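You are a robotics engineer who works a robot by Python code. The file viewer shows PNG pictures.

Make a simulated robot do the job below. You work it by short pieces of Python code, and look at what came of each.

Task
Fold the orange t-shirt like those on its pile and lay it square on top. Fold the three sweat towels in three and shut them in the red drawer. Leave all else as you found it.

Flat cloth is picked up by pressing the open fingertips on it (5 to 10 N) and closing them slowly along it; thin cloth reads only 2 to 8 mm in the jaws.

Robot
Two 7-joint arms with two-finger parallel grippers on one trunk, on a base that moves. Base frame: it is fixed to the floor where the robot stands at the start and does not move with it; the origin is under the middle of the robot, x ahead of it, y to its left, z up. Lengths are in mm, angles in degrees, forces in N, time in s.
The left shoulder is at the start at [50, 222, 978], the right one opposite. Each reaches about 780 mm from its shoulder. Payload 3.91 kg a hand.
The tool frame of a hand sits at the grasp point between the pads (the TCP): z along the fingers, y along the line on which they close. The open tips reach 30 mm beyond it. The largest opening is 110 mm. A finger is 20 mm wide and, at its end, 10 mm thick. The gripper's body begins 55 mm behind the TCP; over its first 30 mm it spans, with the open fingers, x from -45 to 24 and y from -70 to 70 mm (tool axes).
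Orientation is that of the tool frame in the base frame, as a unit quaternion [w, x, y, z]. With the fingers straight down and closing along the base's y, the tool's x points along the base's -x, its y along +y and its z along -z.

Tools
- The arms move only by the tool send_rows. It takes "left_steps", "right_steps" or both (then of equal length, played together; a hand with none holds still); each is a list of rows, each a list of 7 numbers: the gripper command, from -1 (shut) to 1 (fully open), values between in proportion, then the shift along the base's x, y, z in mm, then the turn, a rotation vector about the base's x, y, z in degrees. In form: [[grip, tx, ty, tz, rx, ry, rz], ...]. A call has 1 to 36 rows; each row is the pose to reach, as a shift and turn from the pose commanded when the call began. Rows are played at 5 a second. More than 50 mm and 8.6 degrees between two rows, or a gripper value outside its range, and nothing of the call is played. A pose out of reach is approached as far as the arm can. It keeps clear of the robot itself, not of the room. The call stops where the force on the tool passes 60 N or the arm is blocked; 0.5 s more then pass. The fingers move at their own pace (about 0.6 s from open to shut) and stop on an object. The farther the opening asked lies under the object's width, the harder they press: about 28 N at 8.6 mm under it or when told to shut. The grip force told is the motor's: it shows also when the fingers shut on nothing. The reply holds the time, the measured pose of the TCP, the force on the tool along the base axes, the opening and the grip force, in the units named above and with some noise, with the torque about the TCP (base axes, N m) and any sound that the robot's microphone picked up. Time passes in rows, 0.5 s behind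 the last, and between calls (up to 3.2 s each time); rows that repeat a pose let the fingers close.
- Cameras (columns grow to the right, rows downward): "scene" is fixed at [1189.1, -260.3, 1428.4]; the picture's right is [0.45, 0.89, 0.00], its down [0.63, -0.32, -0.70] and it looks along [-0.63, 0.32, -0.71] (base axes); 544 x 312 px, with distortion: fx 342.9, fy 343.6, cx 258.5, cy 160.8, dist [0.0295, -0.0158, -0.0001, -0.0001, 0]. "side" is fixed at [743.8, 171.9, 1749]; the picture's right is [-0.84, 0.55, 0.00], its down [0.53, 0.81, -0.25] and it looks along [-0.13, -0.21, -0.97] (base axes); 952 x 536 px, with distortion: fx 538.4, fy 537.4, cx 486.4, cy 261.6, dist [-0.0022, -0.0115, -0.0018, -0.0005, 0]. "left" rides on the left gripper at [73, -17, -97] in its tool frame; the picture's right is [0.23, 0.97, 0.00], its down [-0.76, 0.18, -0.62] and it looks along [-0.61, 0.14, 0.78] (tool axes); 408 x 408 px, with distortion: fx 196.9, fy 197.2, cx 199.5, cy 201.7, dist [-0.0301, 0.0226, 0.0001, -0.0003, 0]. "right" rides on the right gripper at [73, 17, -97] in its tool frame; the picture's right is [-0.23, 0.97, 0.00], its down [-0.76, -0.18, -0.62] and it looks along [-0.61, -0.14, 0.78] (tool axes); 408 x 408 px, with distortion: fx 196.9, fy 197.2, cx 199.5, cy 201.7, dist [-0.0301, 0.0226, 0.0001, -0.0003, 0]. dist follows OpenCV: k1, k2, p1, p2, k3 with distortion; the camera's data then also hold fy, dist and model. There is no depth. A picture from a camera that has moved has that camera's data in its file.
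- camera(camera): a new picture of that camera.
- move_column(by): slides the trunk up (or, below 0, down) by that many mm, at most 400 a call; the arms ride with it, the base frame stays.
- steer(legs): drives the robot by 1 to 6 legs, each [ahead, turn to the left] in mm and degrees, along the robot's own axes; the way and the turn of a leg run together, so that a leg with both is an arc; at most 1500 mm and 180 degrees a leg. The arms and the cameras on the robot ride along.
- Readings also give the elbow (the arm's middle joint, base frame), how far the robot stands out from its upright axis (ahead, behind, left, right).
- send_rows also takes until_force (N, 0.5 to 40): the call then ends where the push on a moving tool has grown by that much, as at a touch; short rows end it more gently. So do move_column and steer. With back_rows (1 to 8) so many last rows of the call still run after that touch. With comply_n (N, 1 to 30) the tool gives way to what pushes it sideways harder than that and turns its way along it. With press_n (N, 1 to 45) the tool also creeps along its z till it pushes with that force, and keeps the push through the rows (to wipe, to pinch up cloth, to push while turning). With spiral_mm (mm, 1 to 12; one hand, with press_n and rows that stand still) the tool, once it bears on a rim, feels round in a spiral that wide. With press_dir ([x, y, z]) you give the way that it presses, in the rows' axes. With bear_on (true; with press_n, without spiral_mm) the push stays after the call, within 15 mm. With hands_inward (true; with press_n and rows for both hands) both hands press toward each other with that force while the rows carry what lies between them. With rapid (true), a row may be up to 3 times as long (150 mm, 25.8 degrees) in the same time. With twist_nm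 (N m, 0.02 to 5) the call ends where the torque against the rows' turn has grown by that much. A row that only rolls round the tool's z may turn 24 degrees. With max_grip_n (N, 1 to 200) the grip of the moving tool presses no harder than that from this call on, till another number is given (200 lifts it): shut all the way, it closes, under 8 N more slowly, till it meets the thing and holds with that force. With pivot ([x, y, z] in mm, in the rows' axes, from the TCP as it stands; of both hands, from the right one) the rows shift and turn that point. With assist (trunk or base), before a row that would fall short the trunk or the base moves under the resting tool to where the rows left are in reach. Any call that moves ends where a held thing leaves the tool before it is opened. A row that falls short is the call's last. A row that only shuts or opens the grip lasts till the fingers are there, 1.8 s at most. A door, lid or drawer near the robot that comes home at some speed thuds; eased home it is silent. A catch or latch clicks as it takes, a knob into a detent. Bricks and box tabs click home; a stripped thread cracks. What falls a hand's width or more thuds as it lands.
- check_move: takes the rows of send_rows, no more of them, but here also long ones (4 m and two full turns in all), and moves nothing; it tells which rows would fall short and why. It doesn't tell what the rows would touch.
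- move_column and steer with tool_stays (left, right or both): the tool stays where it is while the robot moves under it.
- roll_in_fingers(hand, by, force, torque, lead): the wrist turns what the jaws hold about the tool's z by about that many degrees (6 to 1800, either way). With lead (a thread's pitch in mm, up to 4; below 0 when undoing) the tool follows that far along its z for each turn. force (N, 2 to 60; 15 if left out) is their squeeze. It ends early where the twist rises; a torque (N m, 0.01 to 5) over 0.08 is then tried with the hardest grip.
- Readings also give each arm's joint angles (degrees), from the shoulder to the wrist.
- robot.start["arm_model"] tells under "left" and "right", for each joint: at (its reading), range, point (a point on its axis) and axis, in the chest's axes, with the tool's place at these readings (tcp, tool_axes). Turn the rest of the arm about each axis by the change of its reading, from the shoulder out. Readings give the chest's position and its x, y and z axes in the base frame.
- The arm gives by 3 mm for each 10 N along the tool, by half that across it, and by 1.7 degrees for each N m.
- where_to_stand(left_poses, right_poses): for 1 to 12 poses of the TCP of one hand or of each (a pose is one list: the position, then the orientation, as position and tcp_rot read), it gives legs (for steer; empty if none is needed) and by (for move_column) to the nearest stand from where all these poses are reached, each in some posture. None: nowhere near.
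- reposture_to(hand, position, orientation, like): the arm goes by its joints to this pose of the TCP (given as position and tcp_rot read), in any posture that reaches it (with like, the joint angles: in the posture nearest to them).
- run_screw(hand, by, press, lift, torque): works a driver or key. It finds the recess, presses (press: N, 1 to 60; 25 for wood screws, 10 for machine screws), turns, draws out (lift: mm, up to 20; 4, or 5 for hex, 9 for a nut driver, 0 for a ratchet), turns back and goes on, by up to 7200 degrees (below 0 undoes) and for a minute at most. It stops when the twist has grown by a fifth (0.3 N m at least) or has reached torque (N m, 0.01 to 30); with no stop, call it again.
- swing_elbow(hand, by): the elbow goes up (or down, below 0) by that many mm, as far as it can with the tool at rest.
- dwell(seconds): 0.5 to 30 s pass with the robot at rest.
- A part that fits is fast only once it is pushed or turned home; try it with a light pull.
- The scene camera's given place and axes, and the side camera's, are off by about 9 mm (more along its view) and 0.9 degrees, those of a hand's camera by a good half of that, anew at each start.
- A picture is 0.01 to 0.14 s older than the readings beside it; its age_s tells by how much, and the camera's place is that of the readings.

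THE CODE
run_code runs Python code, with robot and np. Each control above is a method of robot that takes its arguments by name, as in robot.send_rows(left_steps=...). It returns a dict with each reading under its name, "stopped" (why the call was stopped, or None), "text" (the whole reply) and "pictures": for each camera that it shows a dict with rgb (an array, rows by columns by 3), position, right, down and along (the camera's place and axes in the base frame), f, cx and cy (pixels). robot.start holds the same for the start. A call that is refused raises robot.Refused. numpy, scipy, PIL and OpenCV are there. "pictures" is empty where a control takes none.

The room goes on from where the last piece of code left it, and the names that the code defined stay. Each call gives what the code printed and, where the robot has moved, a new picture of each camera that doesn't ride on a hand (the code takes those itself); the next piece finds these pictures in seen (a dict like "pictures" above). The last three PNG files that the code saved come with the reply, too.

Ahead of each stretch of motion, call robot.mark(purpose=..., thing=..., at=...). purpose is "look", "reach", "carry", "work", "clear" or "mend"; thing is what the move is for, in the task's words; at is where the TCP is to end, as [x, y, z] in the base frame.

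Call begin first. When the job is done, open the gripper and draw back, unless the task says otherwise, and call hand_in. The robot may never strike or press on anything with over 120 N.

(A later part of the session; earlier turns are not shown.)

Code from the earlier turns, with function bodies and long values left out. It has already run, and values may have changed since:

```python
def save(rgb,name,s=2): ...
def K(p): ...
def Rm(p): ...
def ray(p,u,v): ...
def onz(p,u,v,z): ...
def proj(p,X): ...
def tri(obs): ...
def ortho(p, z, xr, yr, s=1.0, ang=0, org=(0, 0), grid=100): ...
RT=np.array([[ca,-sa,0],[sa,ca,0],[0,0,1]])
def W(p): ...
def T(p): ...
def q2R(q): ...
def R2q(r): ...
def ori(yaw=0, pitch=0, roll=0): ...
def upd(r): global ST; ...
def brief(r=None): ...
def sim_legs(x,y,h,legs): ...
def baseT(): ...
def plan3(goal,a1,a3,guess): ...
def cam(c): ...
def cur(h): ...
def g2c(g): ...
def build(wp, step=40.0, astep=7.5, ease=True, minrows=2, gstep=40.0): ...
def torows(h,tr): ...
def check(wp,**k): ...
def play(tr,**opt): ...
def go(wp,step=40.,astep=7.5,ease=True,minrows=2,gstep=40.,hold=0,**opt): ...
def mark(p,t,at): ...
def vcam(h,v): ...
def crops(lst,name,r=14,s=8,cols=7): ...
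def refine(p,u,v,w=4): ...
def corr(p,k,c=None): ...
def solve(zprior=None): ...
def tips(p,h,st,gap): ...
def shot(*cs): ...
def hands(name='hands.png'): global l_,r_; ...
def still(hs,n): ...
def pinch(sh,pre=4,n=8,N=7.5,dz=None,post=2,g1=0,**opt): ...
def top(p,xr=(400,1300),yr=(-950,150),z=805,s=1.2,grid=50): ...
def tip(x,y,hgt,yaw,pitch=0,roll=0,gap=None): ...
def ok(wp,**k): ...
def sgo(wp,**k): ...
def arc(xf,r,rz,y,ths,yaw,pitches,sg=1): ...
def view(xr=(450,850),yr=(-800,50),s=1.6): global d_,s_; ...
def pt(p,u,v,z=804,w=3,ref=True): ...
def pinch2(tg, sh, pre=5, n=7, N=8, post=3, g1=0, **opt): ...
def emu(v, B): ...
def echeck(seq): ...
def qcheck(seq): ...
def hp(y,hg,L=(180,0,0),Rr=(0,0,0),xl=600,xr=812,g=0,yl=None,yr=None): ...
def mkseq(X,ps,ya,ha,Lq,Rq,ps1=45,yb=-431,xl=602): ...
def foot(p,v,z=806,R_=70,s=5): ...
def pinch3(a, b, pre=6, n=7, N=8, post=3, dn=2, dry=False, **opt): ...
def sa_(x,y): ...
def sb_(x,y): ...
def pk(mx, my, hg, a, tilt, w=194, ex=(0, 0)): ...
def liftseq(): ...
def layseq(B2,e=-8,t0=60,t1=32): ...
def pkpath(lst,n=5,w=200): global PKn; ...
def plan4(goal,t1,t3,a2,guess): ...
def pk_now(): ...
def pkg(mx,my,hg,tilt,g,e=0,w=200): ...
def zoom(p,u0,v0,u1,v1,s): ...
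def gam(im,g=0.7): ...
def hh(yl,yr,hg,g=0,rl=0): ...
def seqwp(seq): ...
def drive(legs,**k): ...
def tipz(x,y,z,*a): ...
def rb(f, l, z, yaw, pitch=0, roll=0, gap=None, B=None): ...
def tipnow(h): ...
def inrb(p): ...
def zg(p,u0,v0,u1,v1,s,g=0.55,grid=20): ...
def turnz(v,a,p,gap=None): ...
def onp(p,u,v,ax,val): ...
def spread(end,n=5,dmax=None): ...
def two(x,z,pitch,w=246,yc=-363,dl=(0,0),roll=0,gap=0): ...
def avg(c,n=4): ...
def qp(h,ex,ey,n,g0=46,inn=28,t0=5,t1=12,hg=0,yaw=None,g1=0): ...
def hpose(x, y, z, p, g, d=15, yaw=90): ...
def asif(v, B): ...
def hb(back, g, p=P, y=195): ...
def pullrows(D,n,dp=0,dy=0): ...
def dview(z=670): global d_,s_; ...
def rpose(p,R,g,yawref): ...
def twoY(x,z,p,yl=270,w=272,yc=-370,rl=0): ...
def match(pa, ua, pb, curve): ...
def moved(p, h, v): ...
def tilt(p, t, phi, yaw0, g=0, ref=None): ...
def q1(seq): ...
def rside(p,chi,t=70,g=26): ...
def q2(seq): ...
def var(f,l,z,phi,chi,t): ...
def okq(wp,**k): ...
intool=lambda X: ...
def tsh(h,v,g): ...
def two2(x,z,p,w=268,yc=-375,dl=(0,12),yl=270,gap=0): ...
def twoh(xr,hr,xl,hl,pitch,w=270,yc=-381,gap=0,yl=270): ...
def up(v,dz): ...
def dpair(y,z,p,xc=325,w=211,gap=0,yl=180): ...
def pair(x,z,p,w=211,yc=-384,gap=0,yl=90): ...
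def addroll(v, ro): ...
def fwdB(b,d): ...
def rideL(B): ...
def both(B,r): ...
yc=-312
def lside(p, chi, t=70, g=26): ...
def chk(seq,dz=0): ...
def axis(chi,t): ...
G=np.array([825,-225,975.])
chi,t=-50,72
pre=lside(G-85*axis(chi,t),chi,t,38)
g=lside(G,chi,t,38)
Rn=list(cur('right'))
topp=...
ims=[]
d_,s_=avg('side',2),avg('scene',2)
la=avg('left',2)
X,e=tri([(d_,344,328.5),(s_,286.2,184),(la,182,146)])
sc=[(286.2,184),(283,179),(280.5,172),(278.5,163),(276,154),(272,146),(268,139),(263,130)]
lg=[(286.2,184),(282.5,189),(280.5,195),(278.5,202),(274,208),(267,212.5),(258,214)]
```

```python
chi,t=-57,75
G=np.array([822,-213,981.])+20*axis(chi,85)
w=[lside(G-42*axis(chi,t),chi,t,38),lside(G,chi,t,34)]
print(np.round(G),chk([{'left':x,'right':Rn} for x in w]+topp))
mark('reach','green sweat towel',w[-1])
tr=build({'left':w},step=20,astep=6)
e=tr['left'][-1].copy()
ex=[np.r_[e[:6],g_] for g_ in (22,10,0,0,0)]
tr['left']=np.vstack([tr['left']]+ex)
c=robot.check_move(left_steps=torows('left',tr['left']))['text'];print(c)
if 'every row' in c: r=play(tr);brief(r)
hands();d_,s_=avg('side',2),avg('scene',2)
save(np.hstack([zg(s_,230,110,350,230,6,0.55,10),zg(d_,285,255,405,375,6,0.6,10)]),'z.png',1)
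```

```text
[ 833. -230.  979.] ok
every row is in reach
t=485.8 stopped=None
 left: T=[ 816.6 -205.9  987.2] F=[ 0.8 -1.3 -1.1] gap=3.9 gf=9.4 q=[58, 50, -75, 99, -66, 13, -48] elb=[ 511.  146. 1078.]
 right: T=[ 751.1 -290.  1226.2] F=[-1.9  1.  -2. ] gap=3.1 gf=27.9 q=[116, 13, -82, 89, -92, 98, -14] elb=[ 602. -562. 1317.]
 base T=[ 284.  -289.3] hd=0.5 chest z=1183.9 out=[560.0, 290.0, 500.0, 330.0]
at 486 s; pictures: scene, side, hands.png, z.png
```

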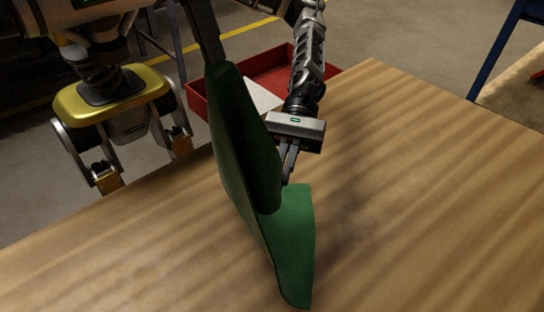

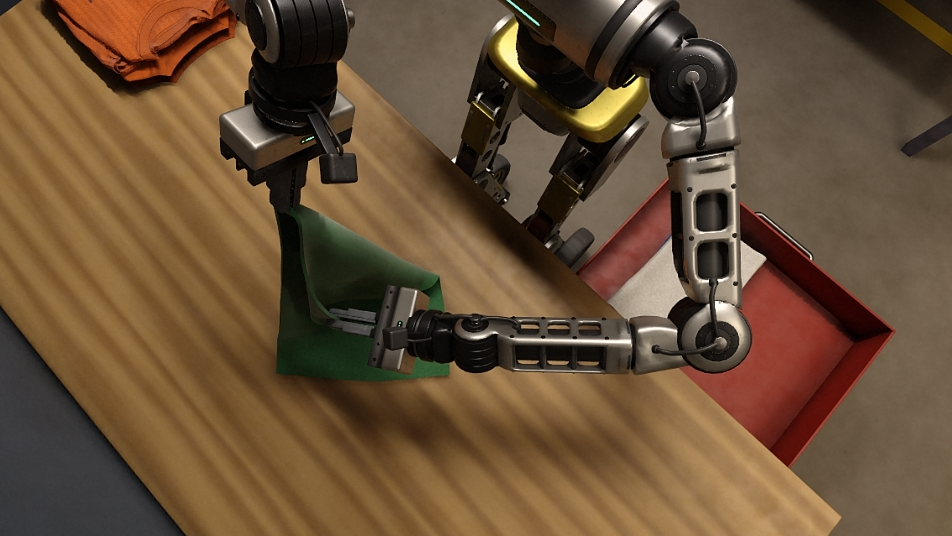

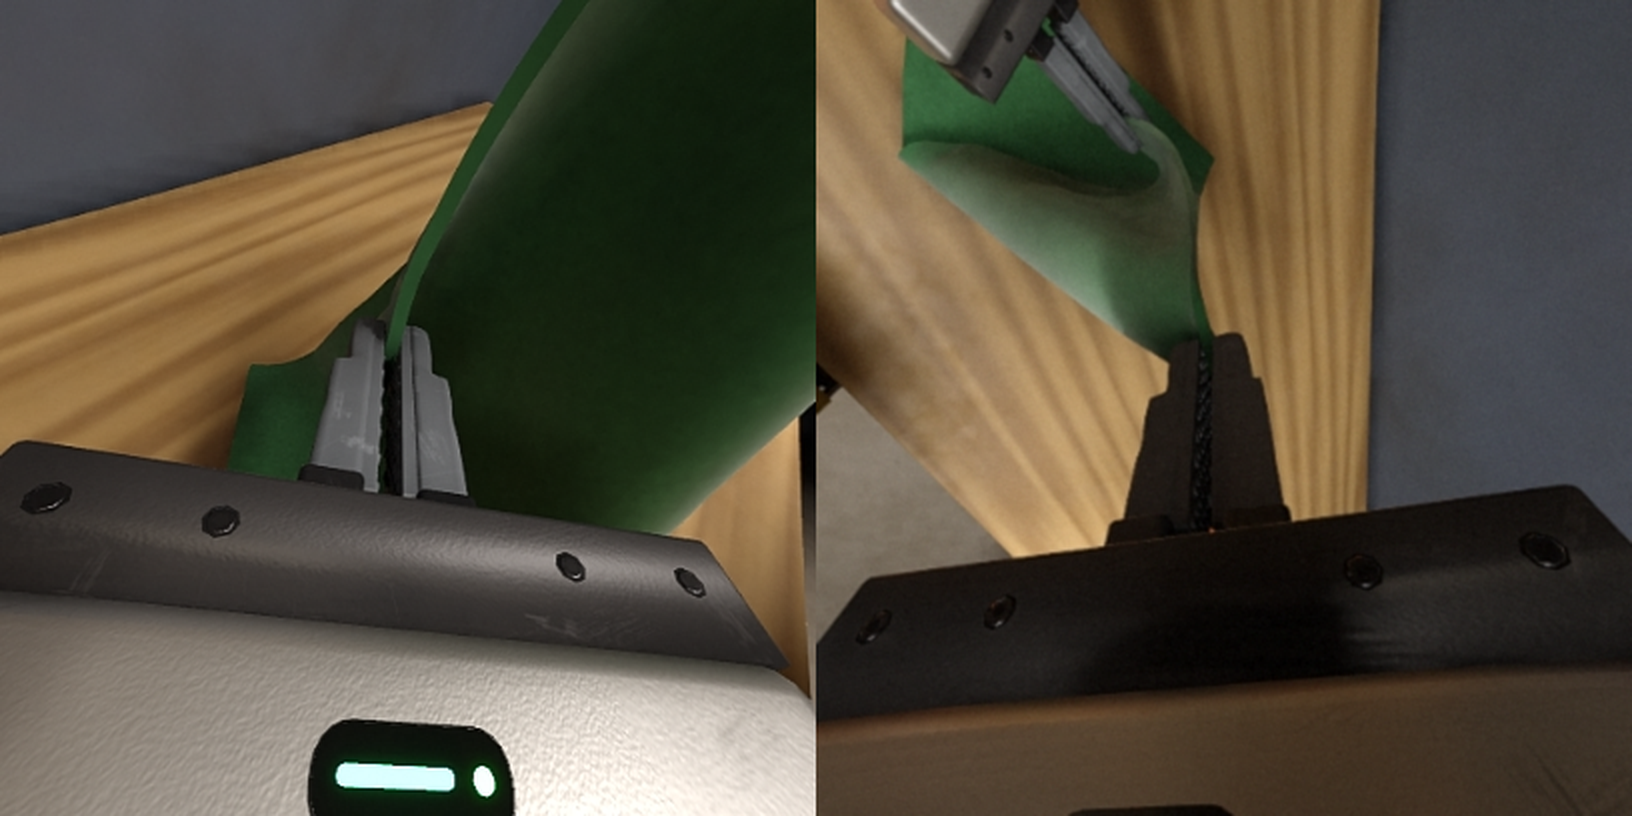

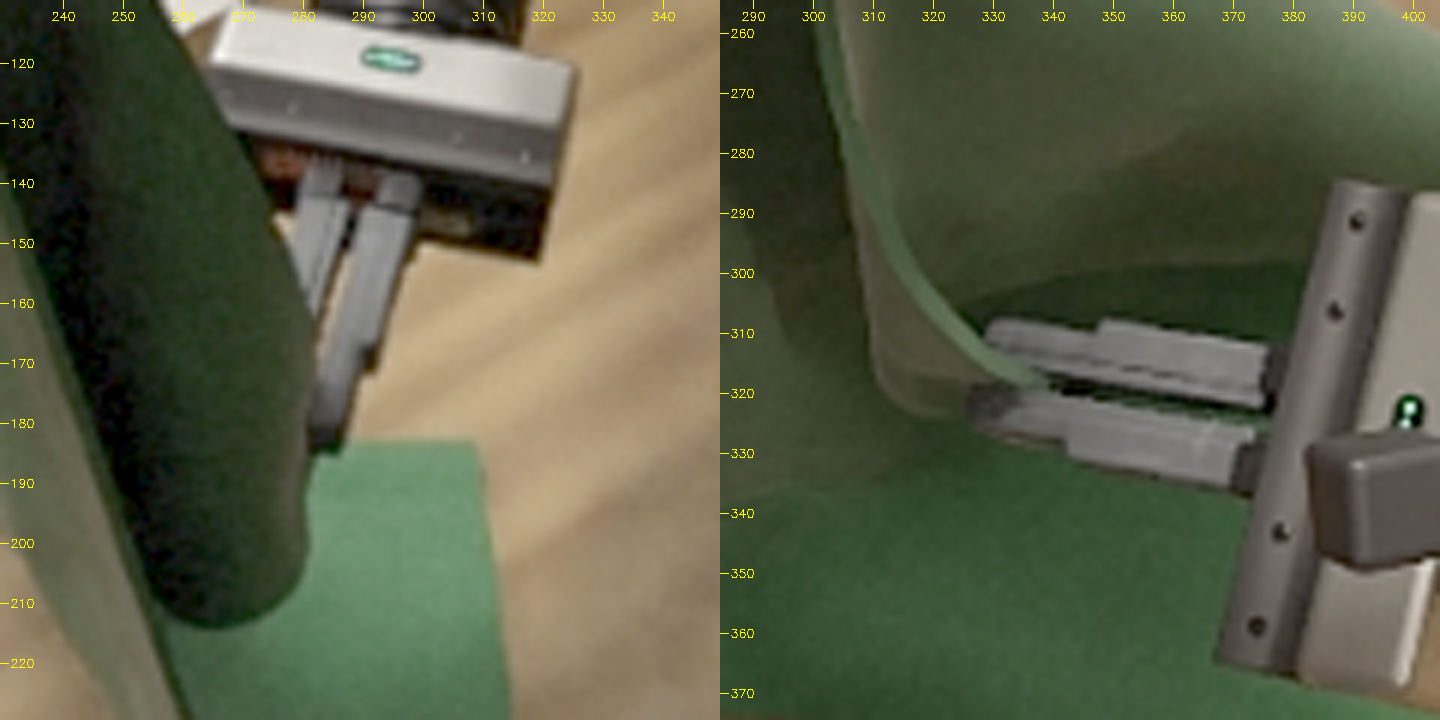

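```python
end=two2(556,1325,0,254,yc,(0,-10),90)
wp=spread(end,6)
for l,r_ in zip(wp['left'],wp['right']):
    tl=np.array(l[:3])+30*(RT.T@ori(*l[3:6]).as_matrix()[:,2]);tr_=np.array(r_[:3])+30*(RT.T@ori(*r_[3:6]).as_matrix()[:,2])
    print(np.round(l),np.round(r_),round(np.linalg.norm(tl-tr_)))
print(okq(wp,step=32,astep=6))
```

```text
[ 775. -195. 1041.   98.   26.  -60.    0.] [ 717. -323. 1253.  -90.   23.   -0.    0.] 232
[ 732. -186. 1098.   97.   21.  -48.    0.] [ 684. -352. 1277.  -90.   19.   -0.    0.] 228
[ 689. -181. 1157.   95.   16.  -36.    0.] [ 651. -379. 1299.  -90.   14.   -0.    0.] 229
[ 645. -179. 1218.   93.   11.  -24.    0.] [ 619. -402. 1320.  -90.    9.   -0.    0.] 234
[ 601. -180. 1281.   92.    5.  -12.    0.] [ 587. -423. 1338.  -90.    5.   -0.    0.] 243
[ 556. -185. 1345.   90.    0.    0.    0.] [ 556. -439. 1355.  -90.    0.    0.    0.] 254
left hand would fall short: row 16 (row 16: the arm would meet the robot's body; short by
at 486 s; pictures: scene, side
```

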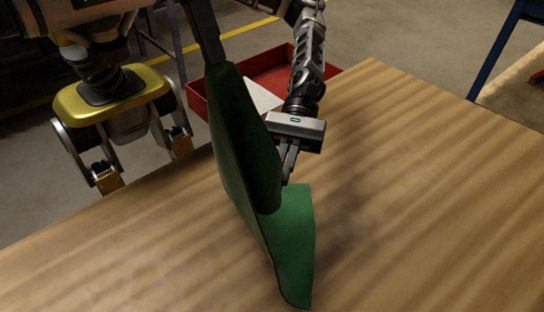

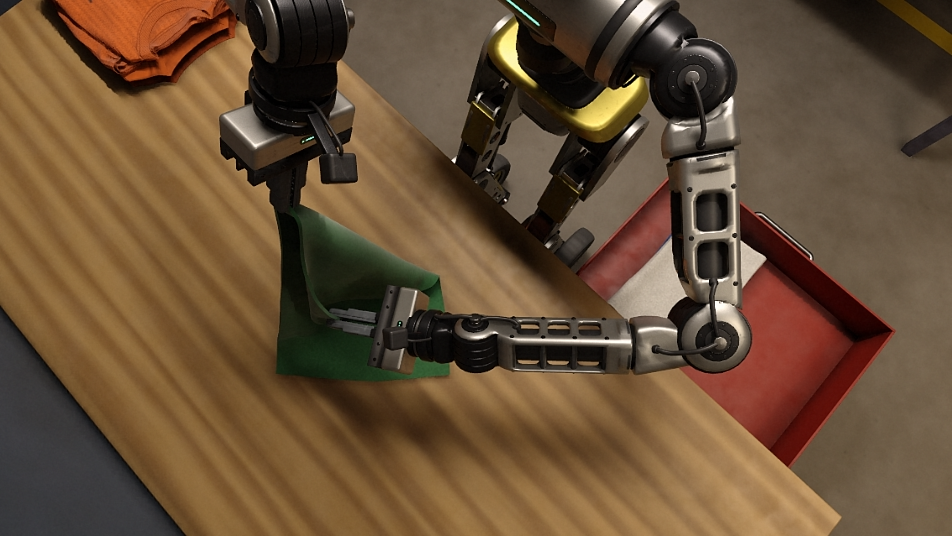

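```python
for x,z,p in [(556,1312,0),(565,1320,0),(575,1320,0),(556,1320,-4),(556,1320,-8),(556,1305,-3),(590,1325,0)]:
    end=two2(x,z,p,254,yc,(0,-10),90)
    wp=spread(end,6)
    lay=[two2(x_,z_,p_,254,yc,(0,-10),90) for x_,z_,p_ in [(x-2,1296,p),(572,1264,0),(634,1224,0),(724,1163,8),(826,1066,15),(924,960,26)]]
    wp2={h:wp[h]+[s[h] for s in lay] for h in wp}
    print(x,z,p,okq(wp,step=32,astep=6),'|',okq(wp2,step=45,astep=8))
```

```text
556 1312 0 ok | ok
565 1320 0 ok | ok
575 1320 0 ok | ok
556 1320 -4 ok | ok
556 1320 -8 ok | ok
556 1305 -3 ok | ok
590 1325 0 ok | ok
at 486 s; pictures: scene, side
```

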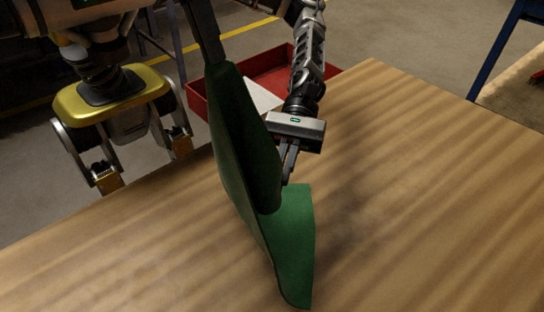

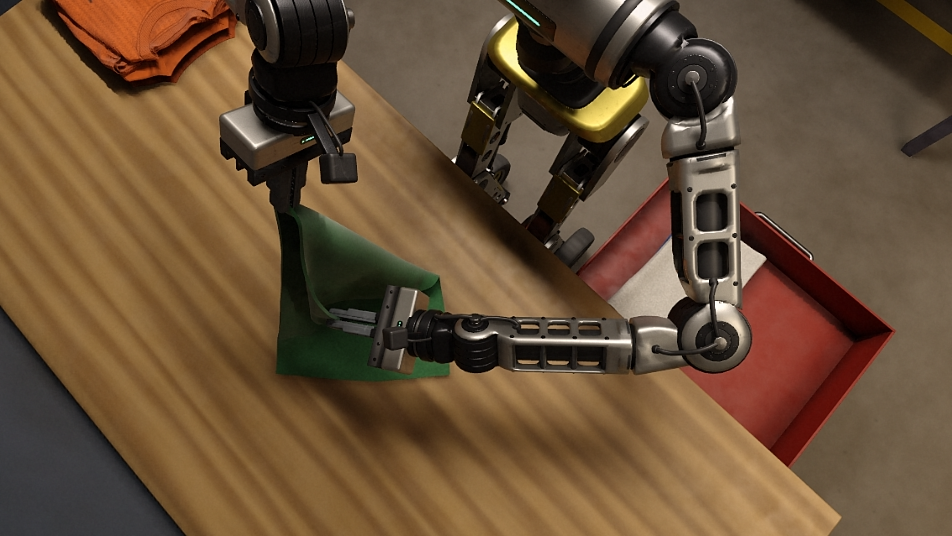

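```python
end=two2(557,1314,-4,254,yc,(0,-10),90)
wp=spread(end,6)
mark('work','green sweat towel',end['left'])
r=sgo(wp,step=26,astep=5)
hands();d_,s_=shot('side','scene')
```

```text
19 rows: every row is in reach
t=490.0 stopped=None
 left: T=[ 558.5 -185.5 1333.9] F=[ 2.  -3.1 -2.5] gap=3.6 gf=8.7 q=[142, 30, -85, 94, -35, 114, -12] elb=[ 498.   64. 1395.]
 right: T=[ 559.3 -438.6 1344.4] F=[ 0.6  3.2 -0.3] gap=3.0 gf=27.8 q=[151, 36, -96, 95, -32, 115, -20] elb=[ 466. -674. 1402.]
 base T=[ 284.  -289.3] hd=0.5 chest z=1184.5 out=[340.0, 290.0, 420.0, 450.0]
at 491 s; pictures: scene, side, hands.png
```

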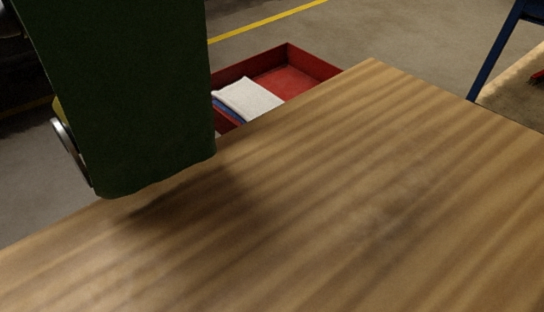

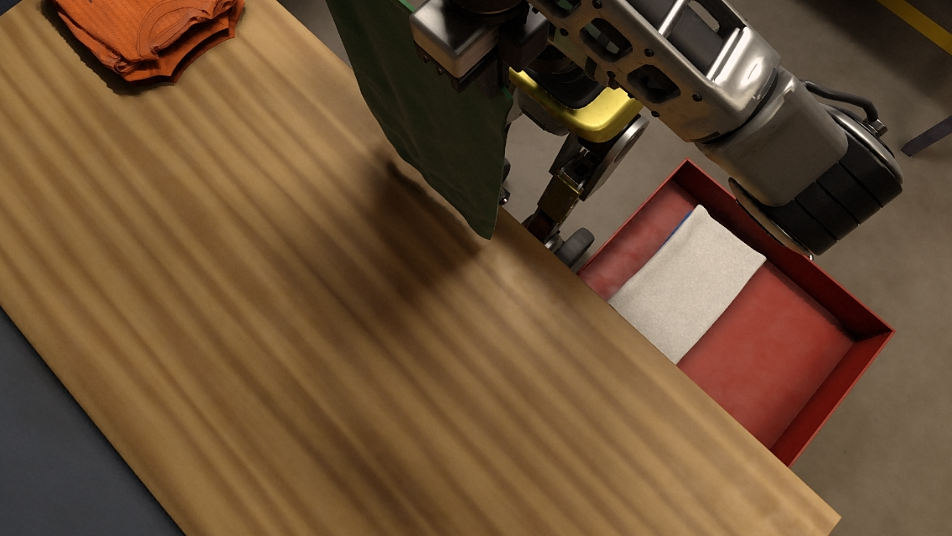

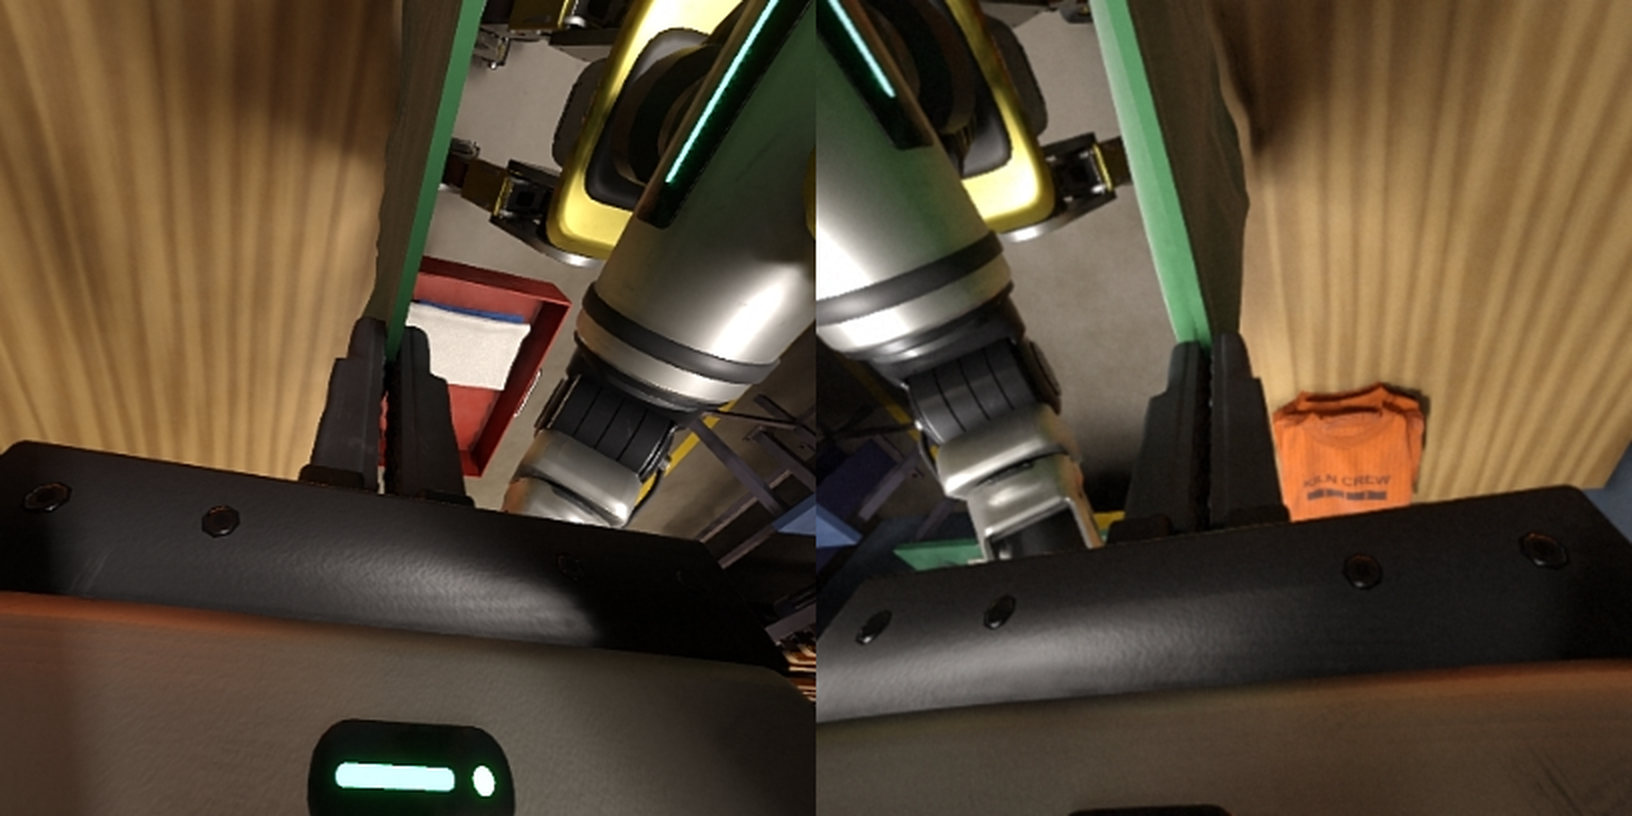

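```python
import time
ims=[];
for i in range(4):
    d_,s_=shot('side','scene')
    ims.append(np.hstack([zg(s_,70,120,240,215,4,0.5,20),zg(d_,370,150,540,245,4,0.5,20)]))
save(np.vstack(ims),'z.png',1)
```

```text
at 495 s; pictures: z.png
```

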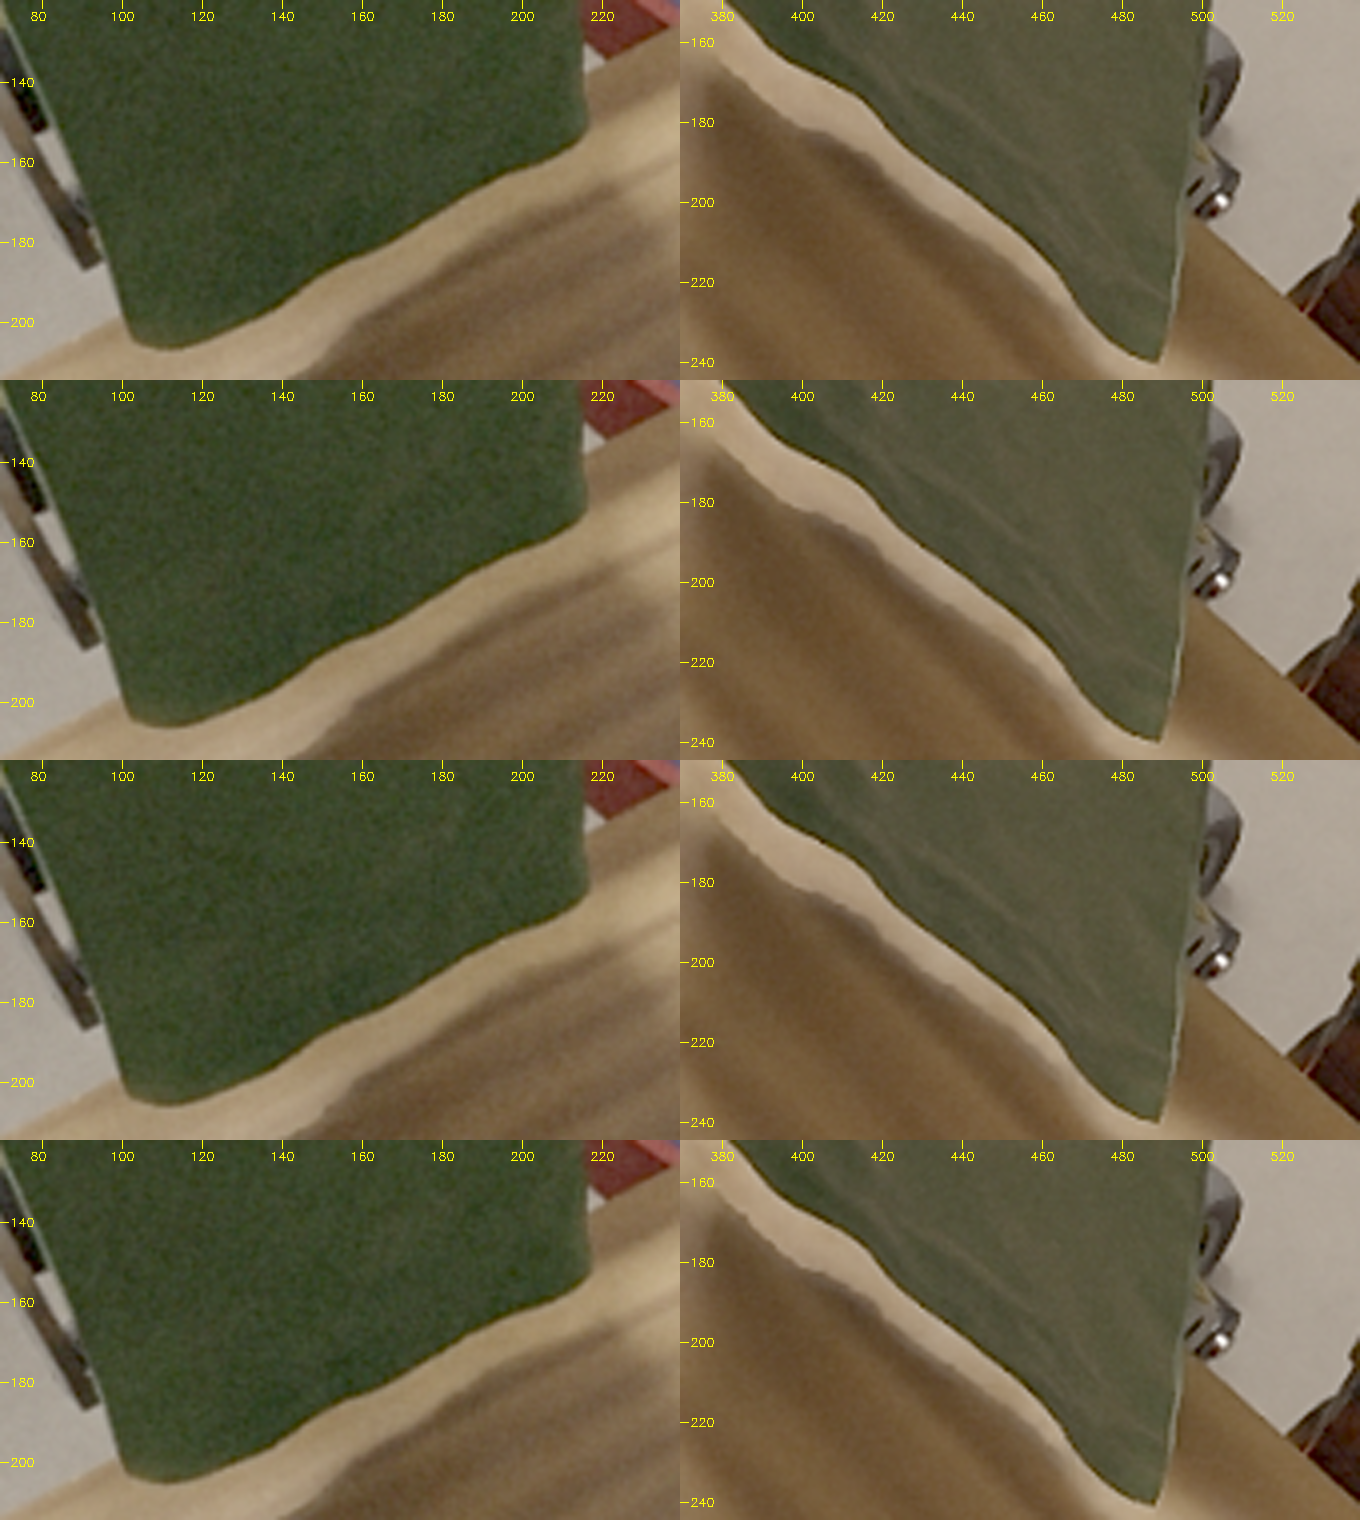

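```python
X,e=tri([(d_,489,240.5),(s_,217,153)]);print(T(X),e)
sc=[(217,153),(210,158.5),(198,163),(184,170),(168,180),(152,187),(138,196),(120,204),(110,205.5),(101,201)]
for uv in [(478,235),(462,214),(440,197),(416,175),(394,164),(381,150)]:
    print(uv,match(d_,uv,s_,sc))
print([np.round(onp(s_,101,201,0,x)) for x in (540,550,560)])
```

```text
[ 558.2 -180.9  819.1] [0.2, 0.2]
(478, 235) (array([ 565., -202.,  822.]), [0.0, 0.0])
(462, 214) (array([ 556., -251.,  818.]), [0.1, 0.1])
(440, 197) (array([ 562., -301.,  825.]), [0.2, 0.2])
(416, 175) (array([ 564., -361.,  829.]), [0.3, 0.3])
(394, 164) (array([ 580., -399.,  843.]), [0.2, 0.2])
(381, 150) (array([ 577., -436.,  844.]), [0.0, 0.0])
[array([ 540., -467.,  840.]), array([ 550., -468.,  851.]), array([ 560., -469.,  861.])]
at 495 s; pictures: none, as the robot has not moved
```

```python
lay=[two2(x_,z_,p_,251,yc,(0,-5),90) for x_,z_,p_ in [(557,1290,-3),(575,1258,0),(636,1218,2),(726,1159,8),(828,1064,15),(922,960,26)]]
wp=seqwp(lay)
mark('work','green sweat towel',lay[-1]['left'])
r=sgo(wp,step=30,astep=6)
view(xr=(450,1000),yr=(-620,-20),s=1.4)
```

```text
19 rows: every row is in reach
t=500.1 stopped=None
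 left: T=[ 909.3 -186.8  982. ] F=[-1.2 -0.  -1.5] gap=3.5 gf=7.7 q=[99, 17, -113, 68, -96, 59, -34] elb=[ 622.    4. 1222.]
 right: T=[ 908.2 -437.5  986.7] F=[-0.4  2.4  0. ] gap=3.1 gf=28.0 q=[104, 24, -119, 73, -92, 55, -36] elb=[ 615. -615. 1240.]
 base T=[ 284.  -289.3] hd=0.5 chest z=1183.9 out=[650.0, 290.0, 360.0, 400.0]
at 501 s; pictures: scene, side, hands.png, top.png
```

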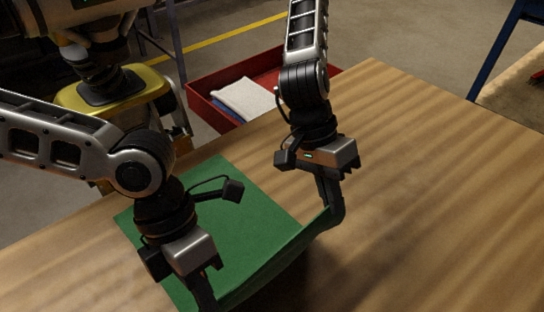

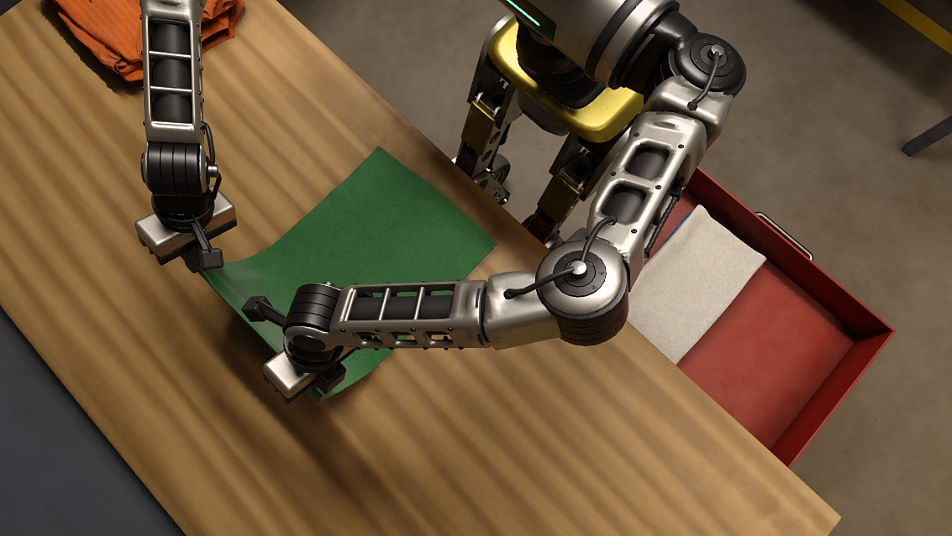

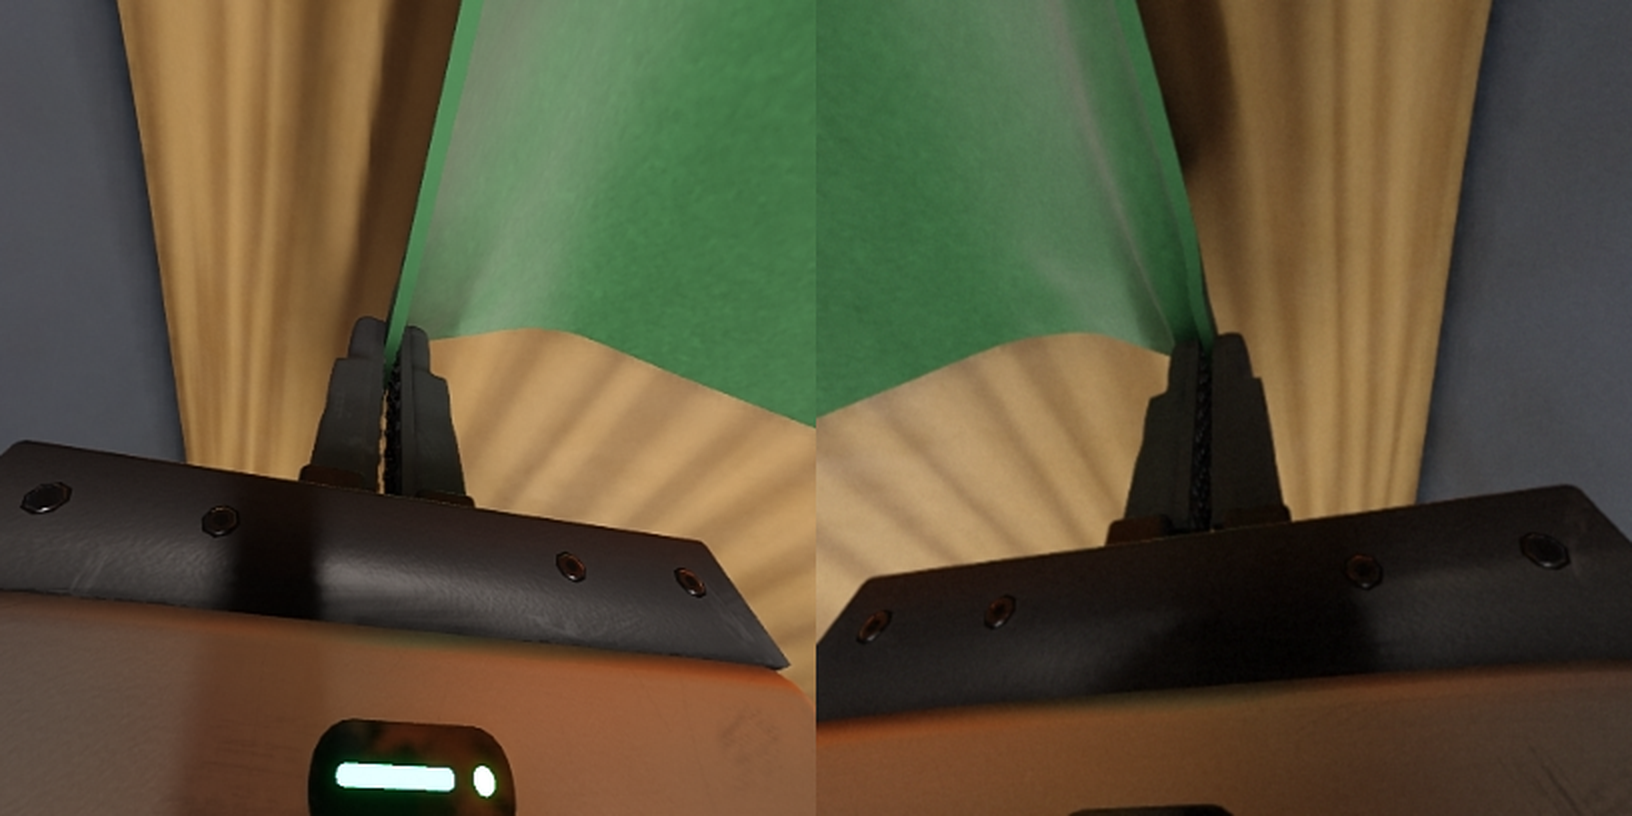

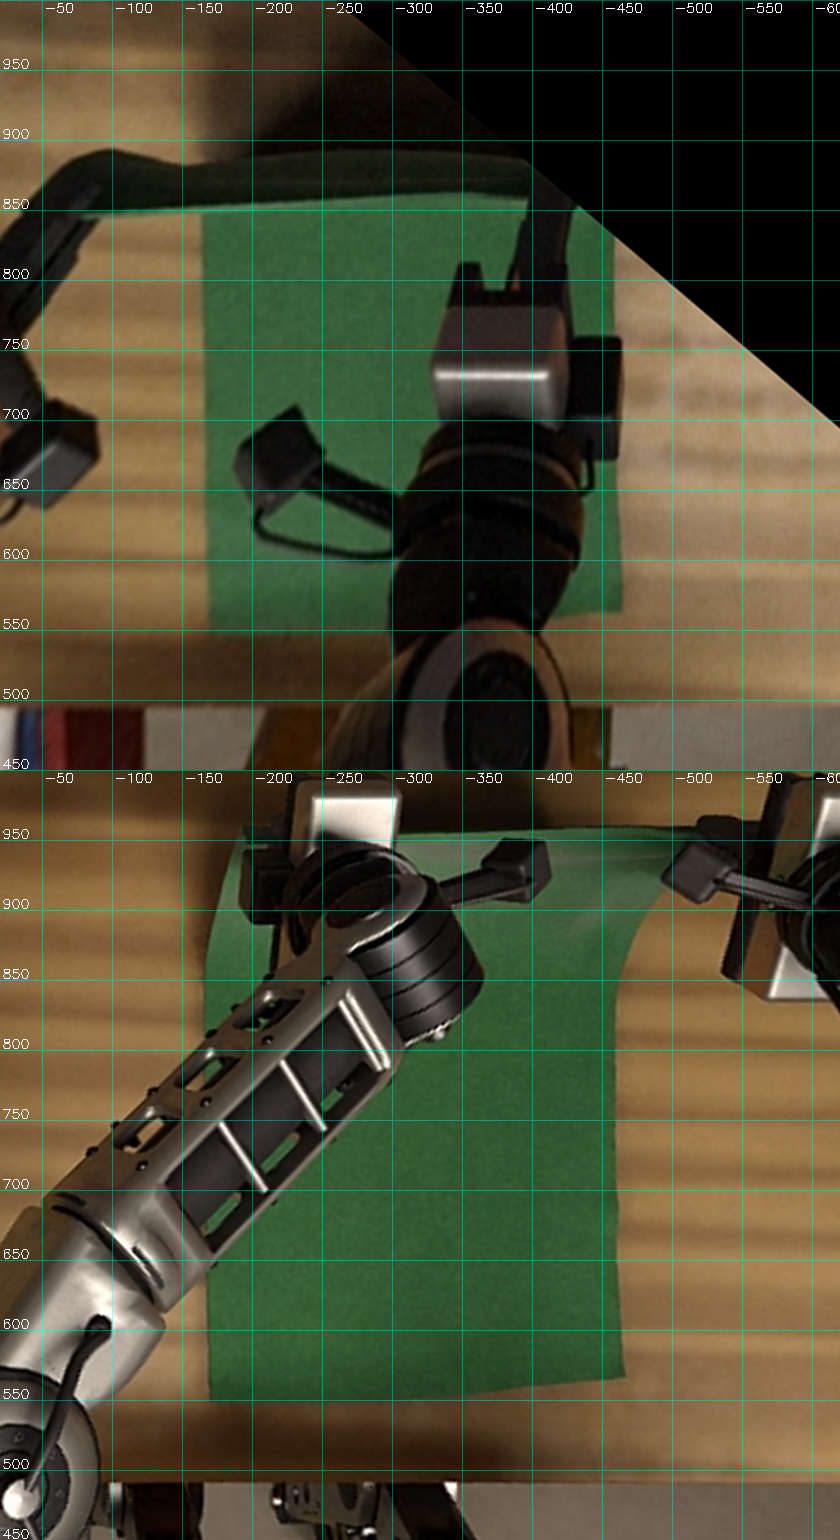

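```python
la=avg('left',3);ra=avg('right',3);s_=avg('scene',4);d_=avg('side',3)
def trace(p,us,vr):
    im=p['rgb'].astype(float);g=im[...,1]-im[...,0];out=[]
    for u in us:
        col=g[vr[0]:vr[1],u];i=np.where(col>5)[0]
        if len(i): out.append((u,vr[0]+i.max()+0.5))
    return out
for p,us,y0,N0 in ((la,range(404,216,-14),-165,548),(ra,range(3,176,14),-459,565)):
    P=np.array([onp(p,u,v,1,y0) for u,v in trace(p,us,(120,240))])
    print(np.round(P[:,[0,2]]).astype(int).tolist())
save(np.hstack([zg(la,160,130,240,210,8,0.5,10),zg(ra,160,130,240,210,8,0.5,10)]),'z.png',1)
save(np.hstack([zg(s_,300,180,370,250,8,0.5,10),zg(s_,170,242,240,312,8,0.5,10),zg(d_,170,230,240,300,8,0.5,10)]),'z2.png',1)
```

```text
[[712, 804], [727, 806], [742, 805], [758, 807], [775, 806], [792, 809], [810, 808], [828, 808], [846, 810], [864, 817], [881, 832], [895, 852], [907, 872], [918, 888]]
[[727, 799], [742, 798], [759, 800], [775, 799], [792, 798], [810, 800], [828, 800], [846, 806], [864, 819], [881, 831], [895, 850], [906, 875], [915, 897]]
at 506 s; pictures: z.png, z2.png
```

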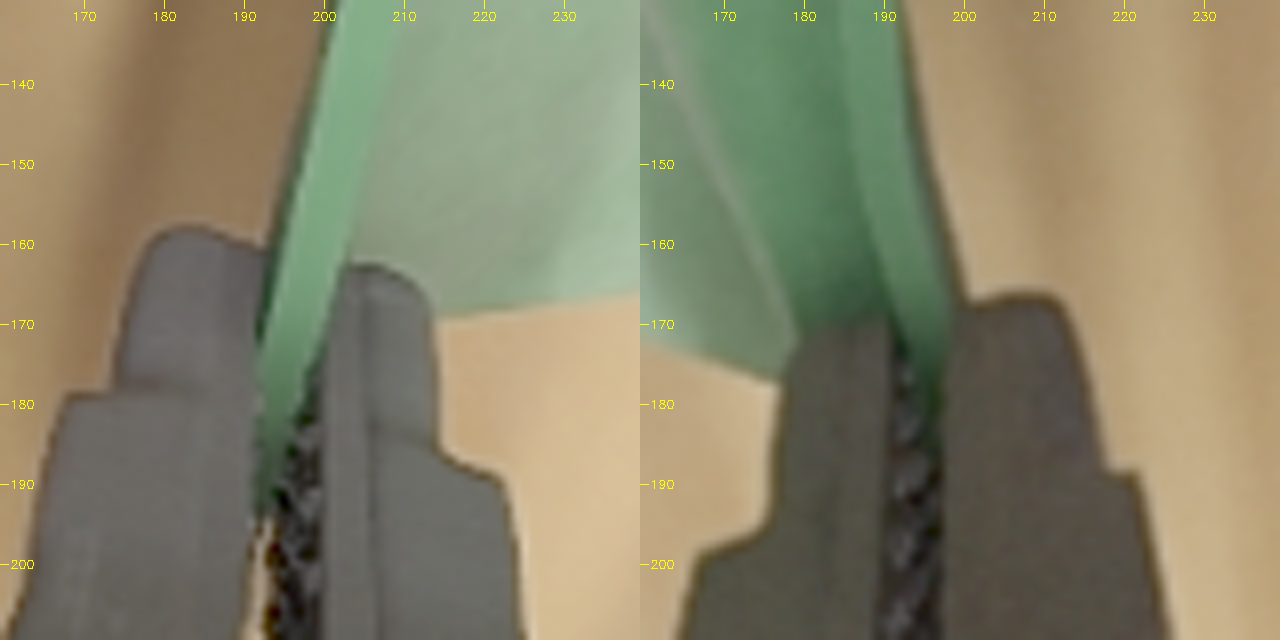

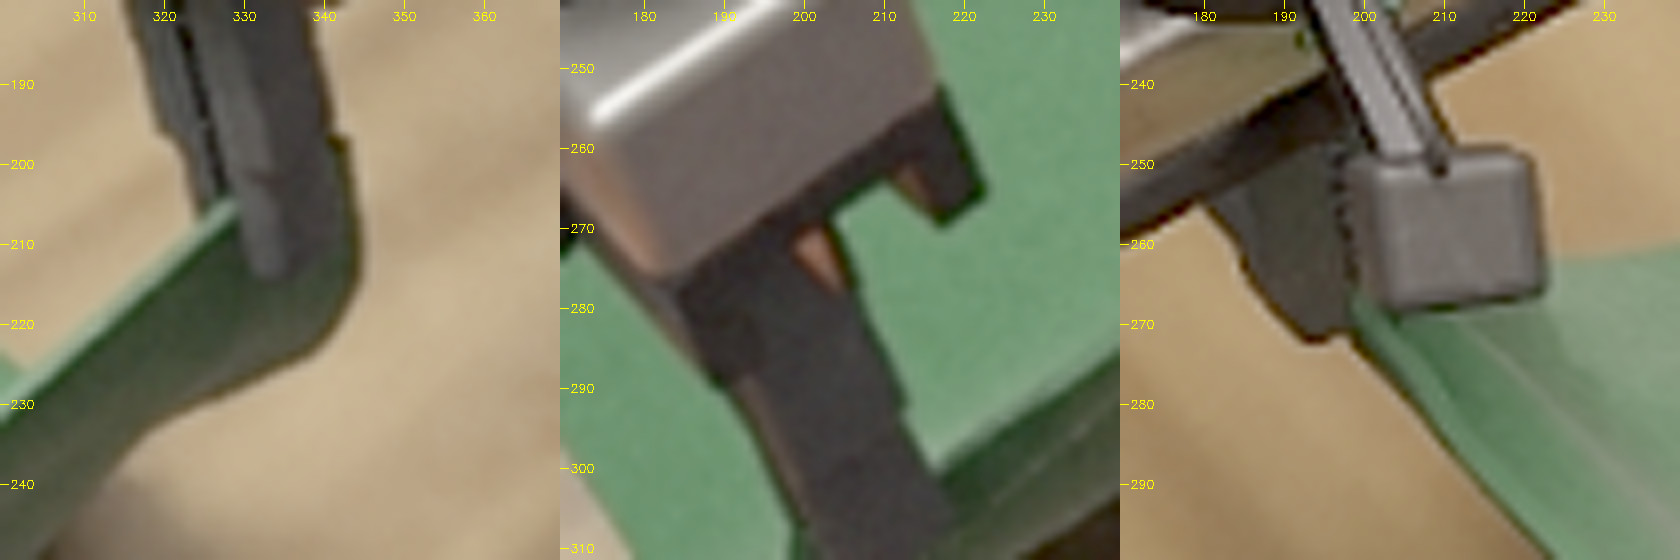

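```python
d_=avg('side',8);s_=avg('scene',8)
save(np.hstack([zg(d_,340,130,440,210,9,0.55,10),zg(s_,100,185,160,245,12,0.55,10)]),'z.png',1)
```

```text
at 511 s; pictures: z.png
```

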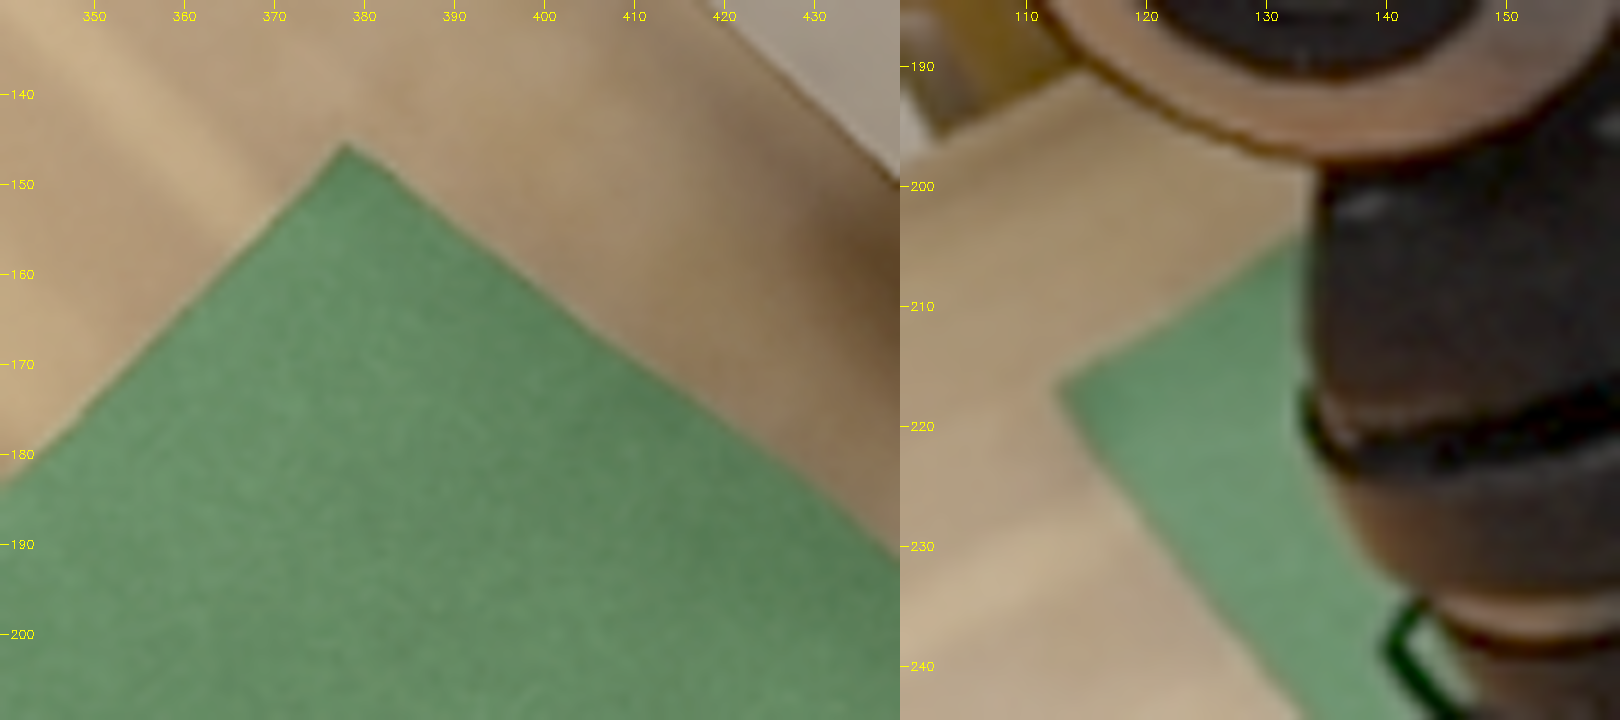

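```python
fold=[two2(x_,z_,p_,251,yc-1.5,dl,90) for x_,z_,p_,dl in [(884,956,26,(1,-5)),(822,934,27,(4,-4)),(768,884,28,(7,-2)),(738,836,30,(9,0)),(727,814,30,(10,0))]]
wp=seqwp(fold)
mark('work','green sweat towel',fold[-1]['left'])
r=sgo(wp,step=28,astep=6)
view(xr=(450,1000),yr=(-620,-20),s=1.4)
```

```text
11 rows: every row is in reach
t=513.6 stopped=None
 left: T=[ 722.  -187.3  839.5] F=[ 0.1 -1.  -0.9] gap=3.5 gf=8.6 q=[89, 26, -126, 112, -141, 61, 18] elb=[ 607.   51. 1167.]
 right: T=[ 712.3 -438.   842.4] F=[-1.6  2.9  6.5] gap=3.5 gf=28.1 q=[88, 37, -127, 118, -147, 62, 16] elb=[ 587. -679. 1164.]
 base T=[ 284.  -289.3] hd=0.5 chest z=1182.6 out=[460.0, 290.0, 410.0, 460.0]
at 514 s; pictures: scene, side, hands.png, top.png
```

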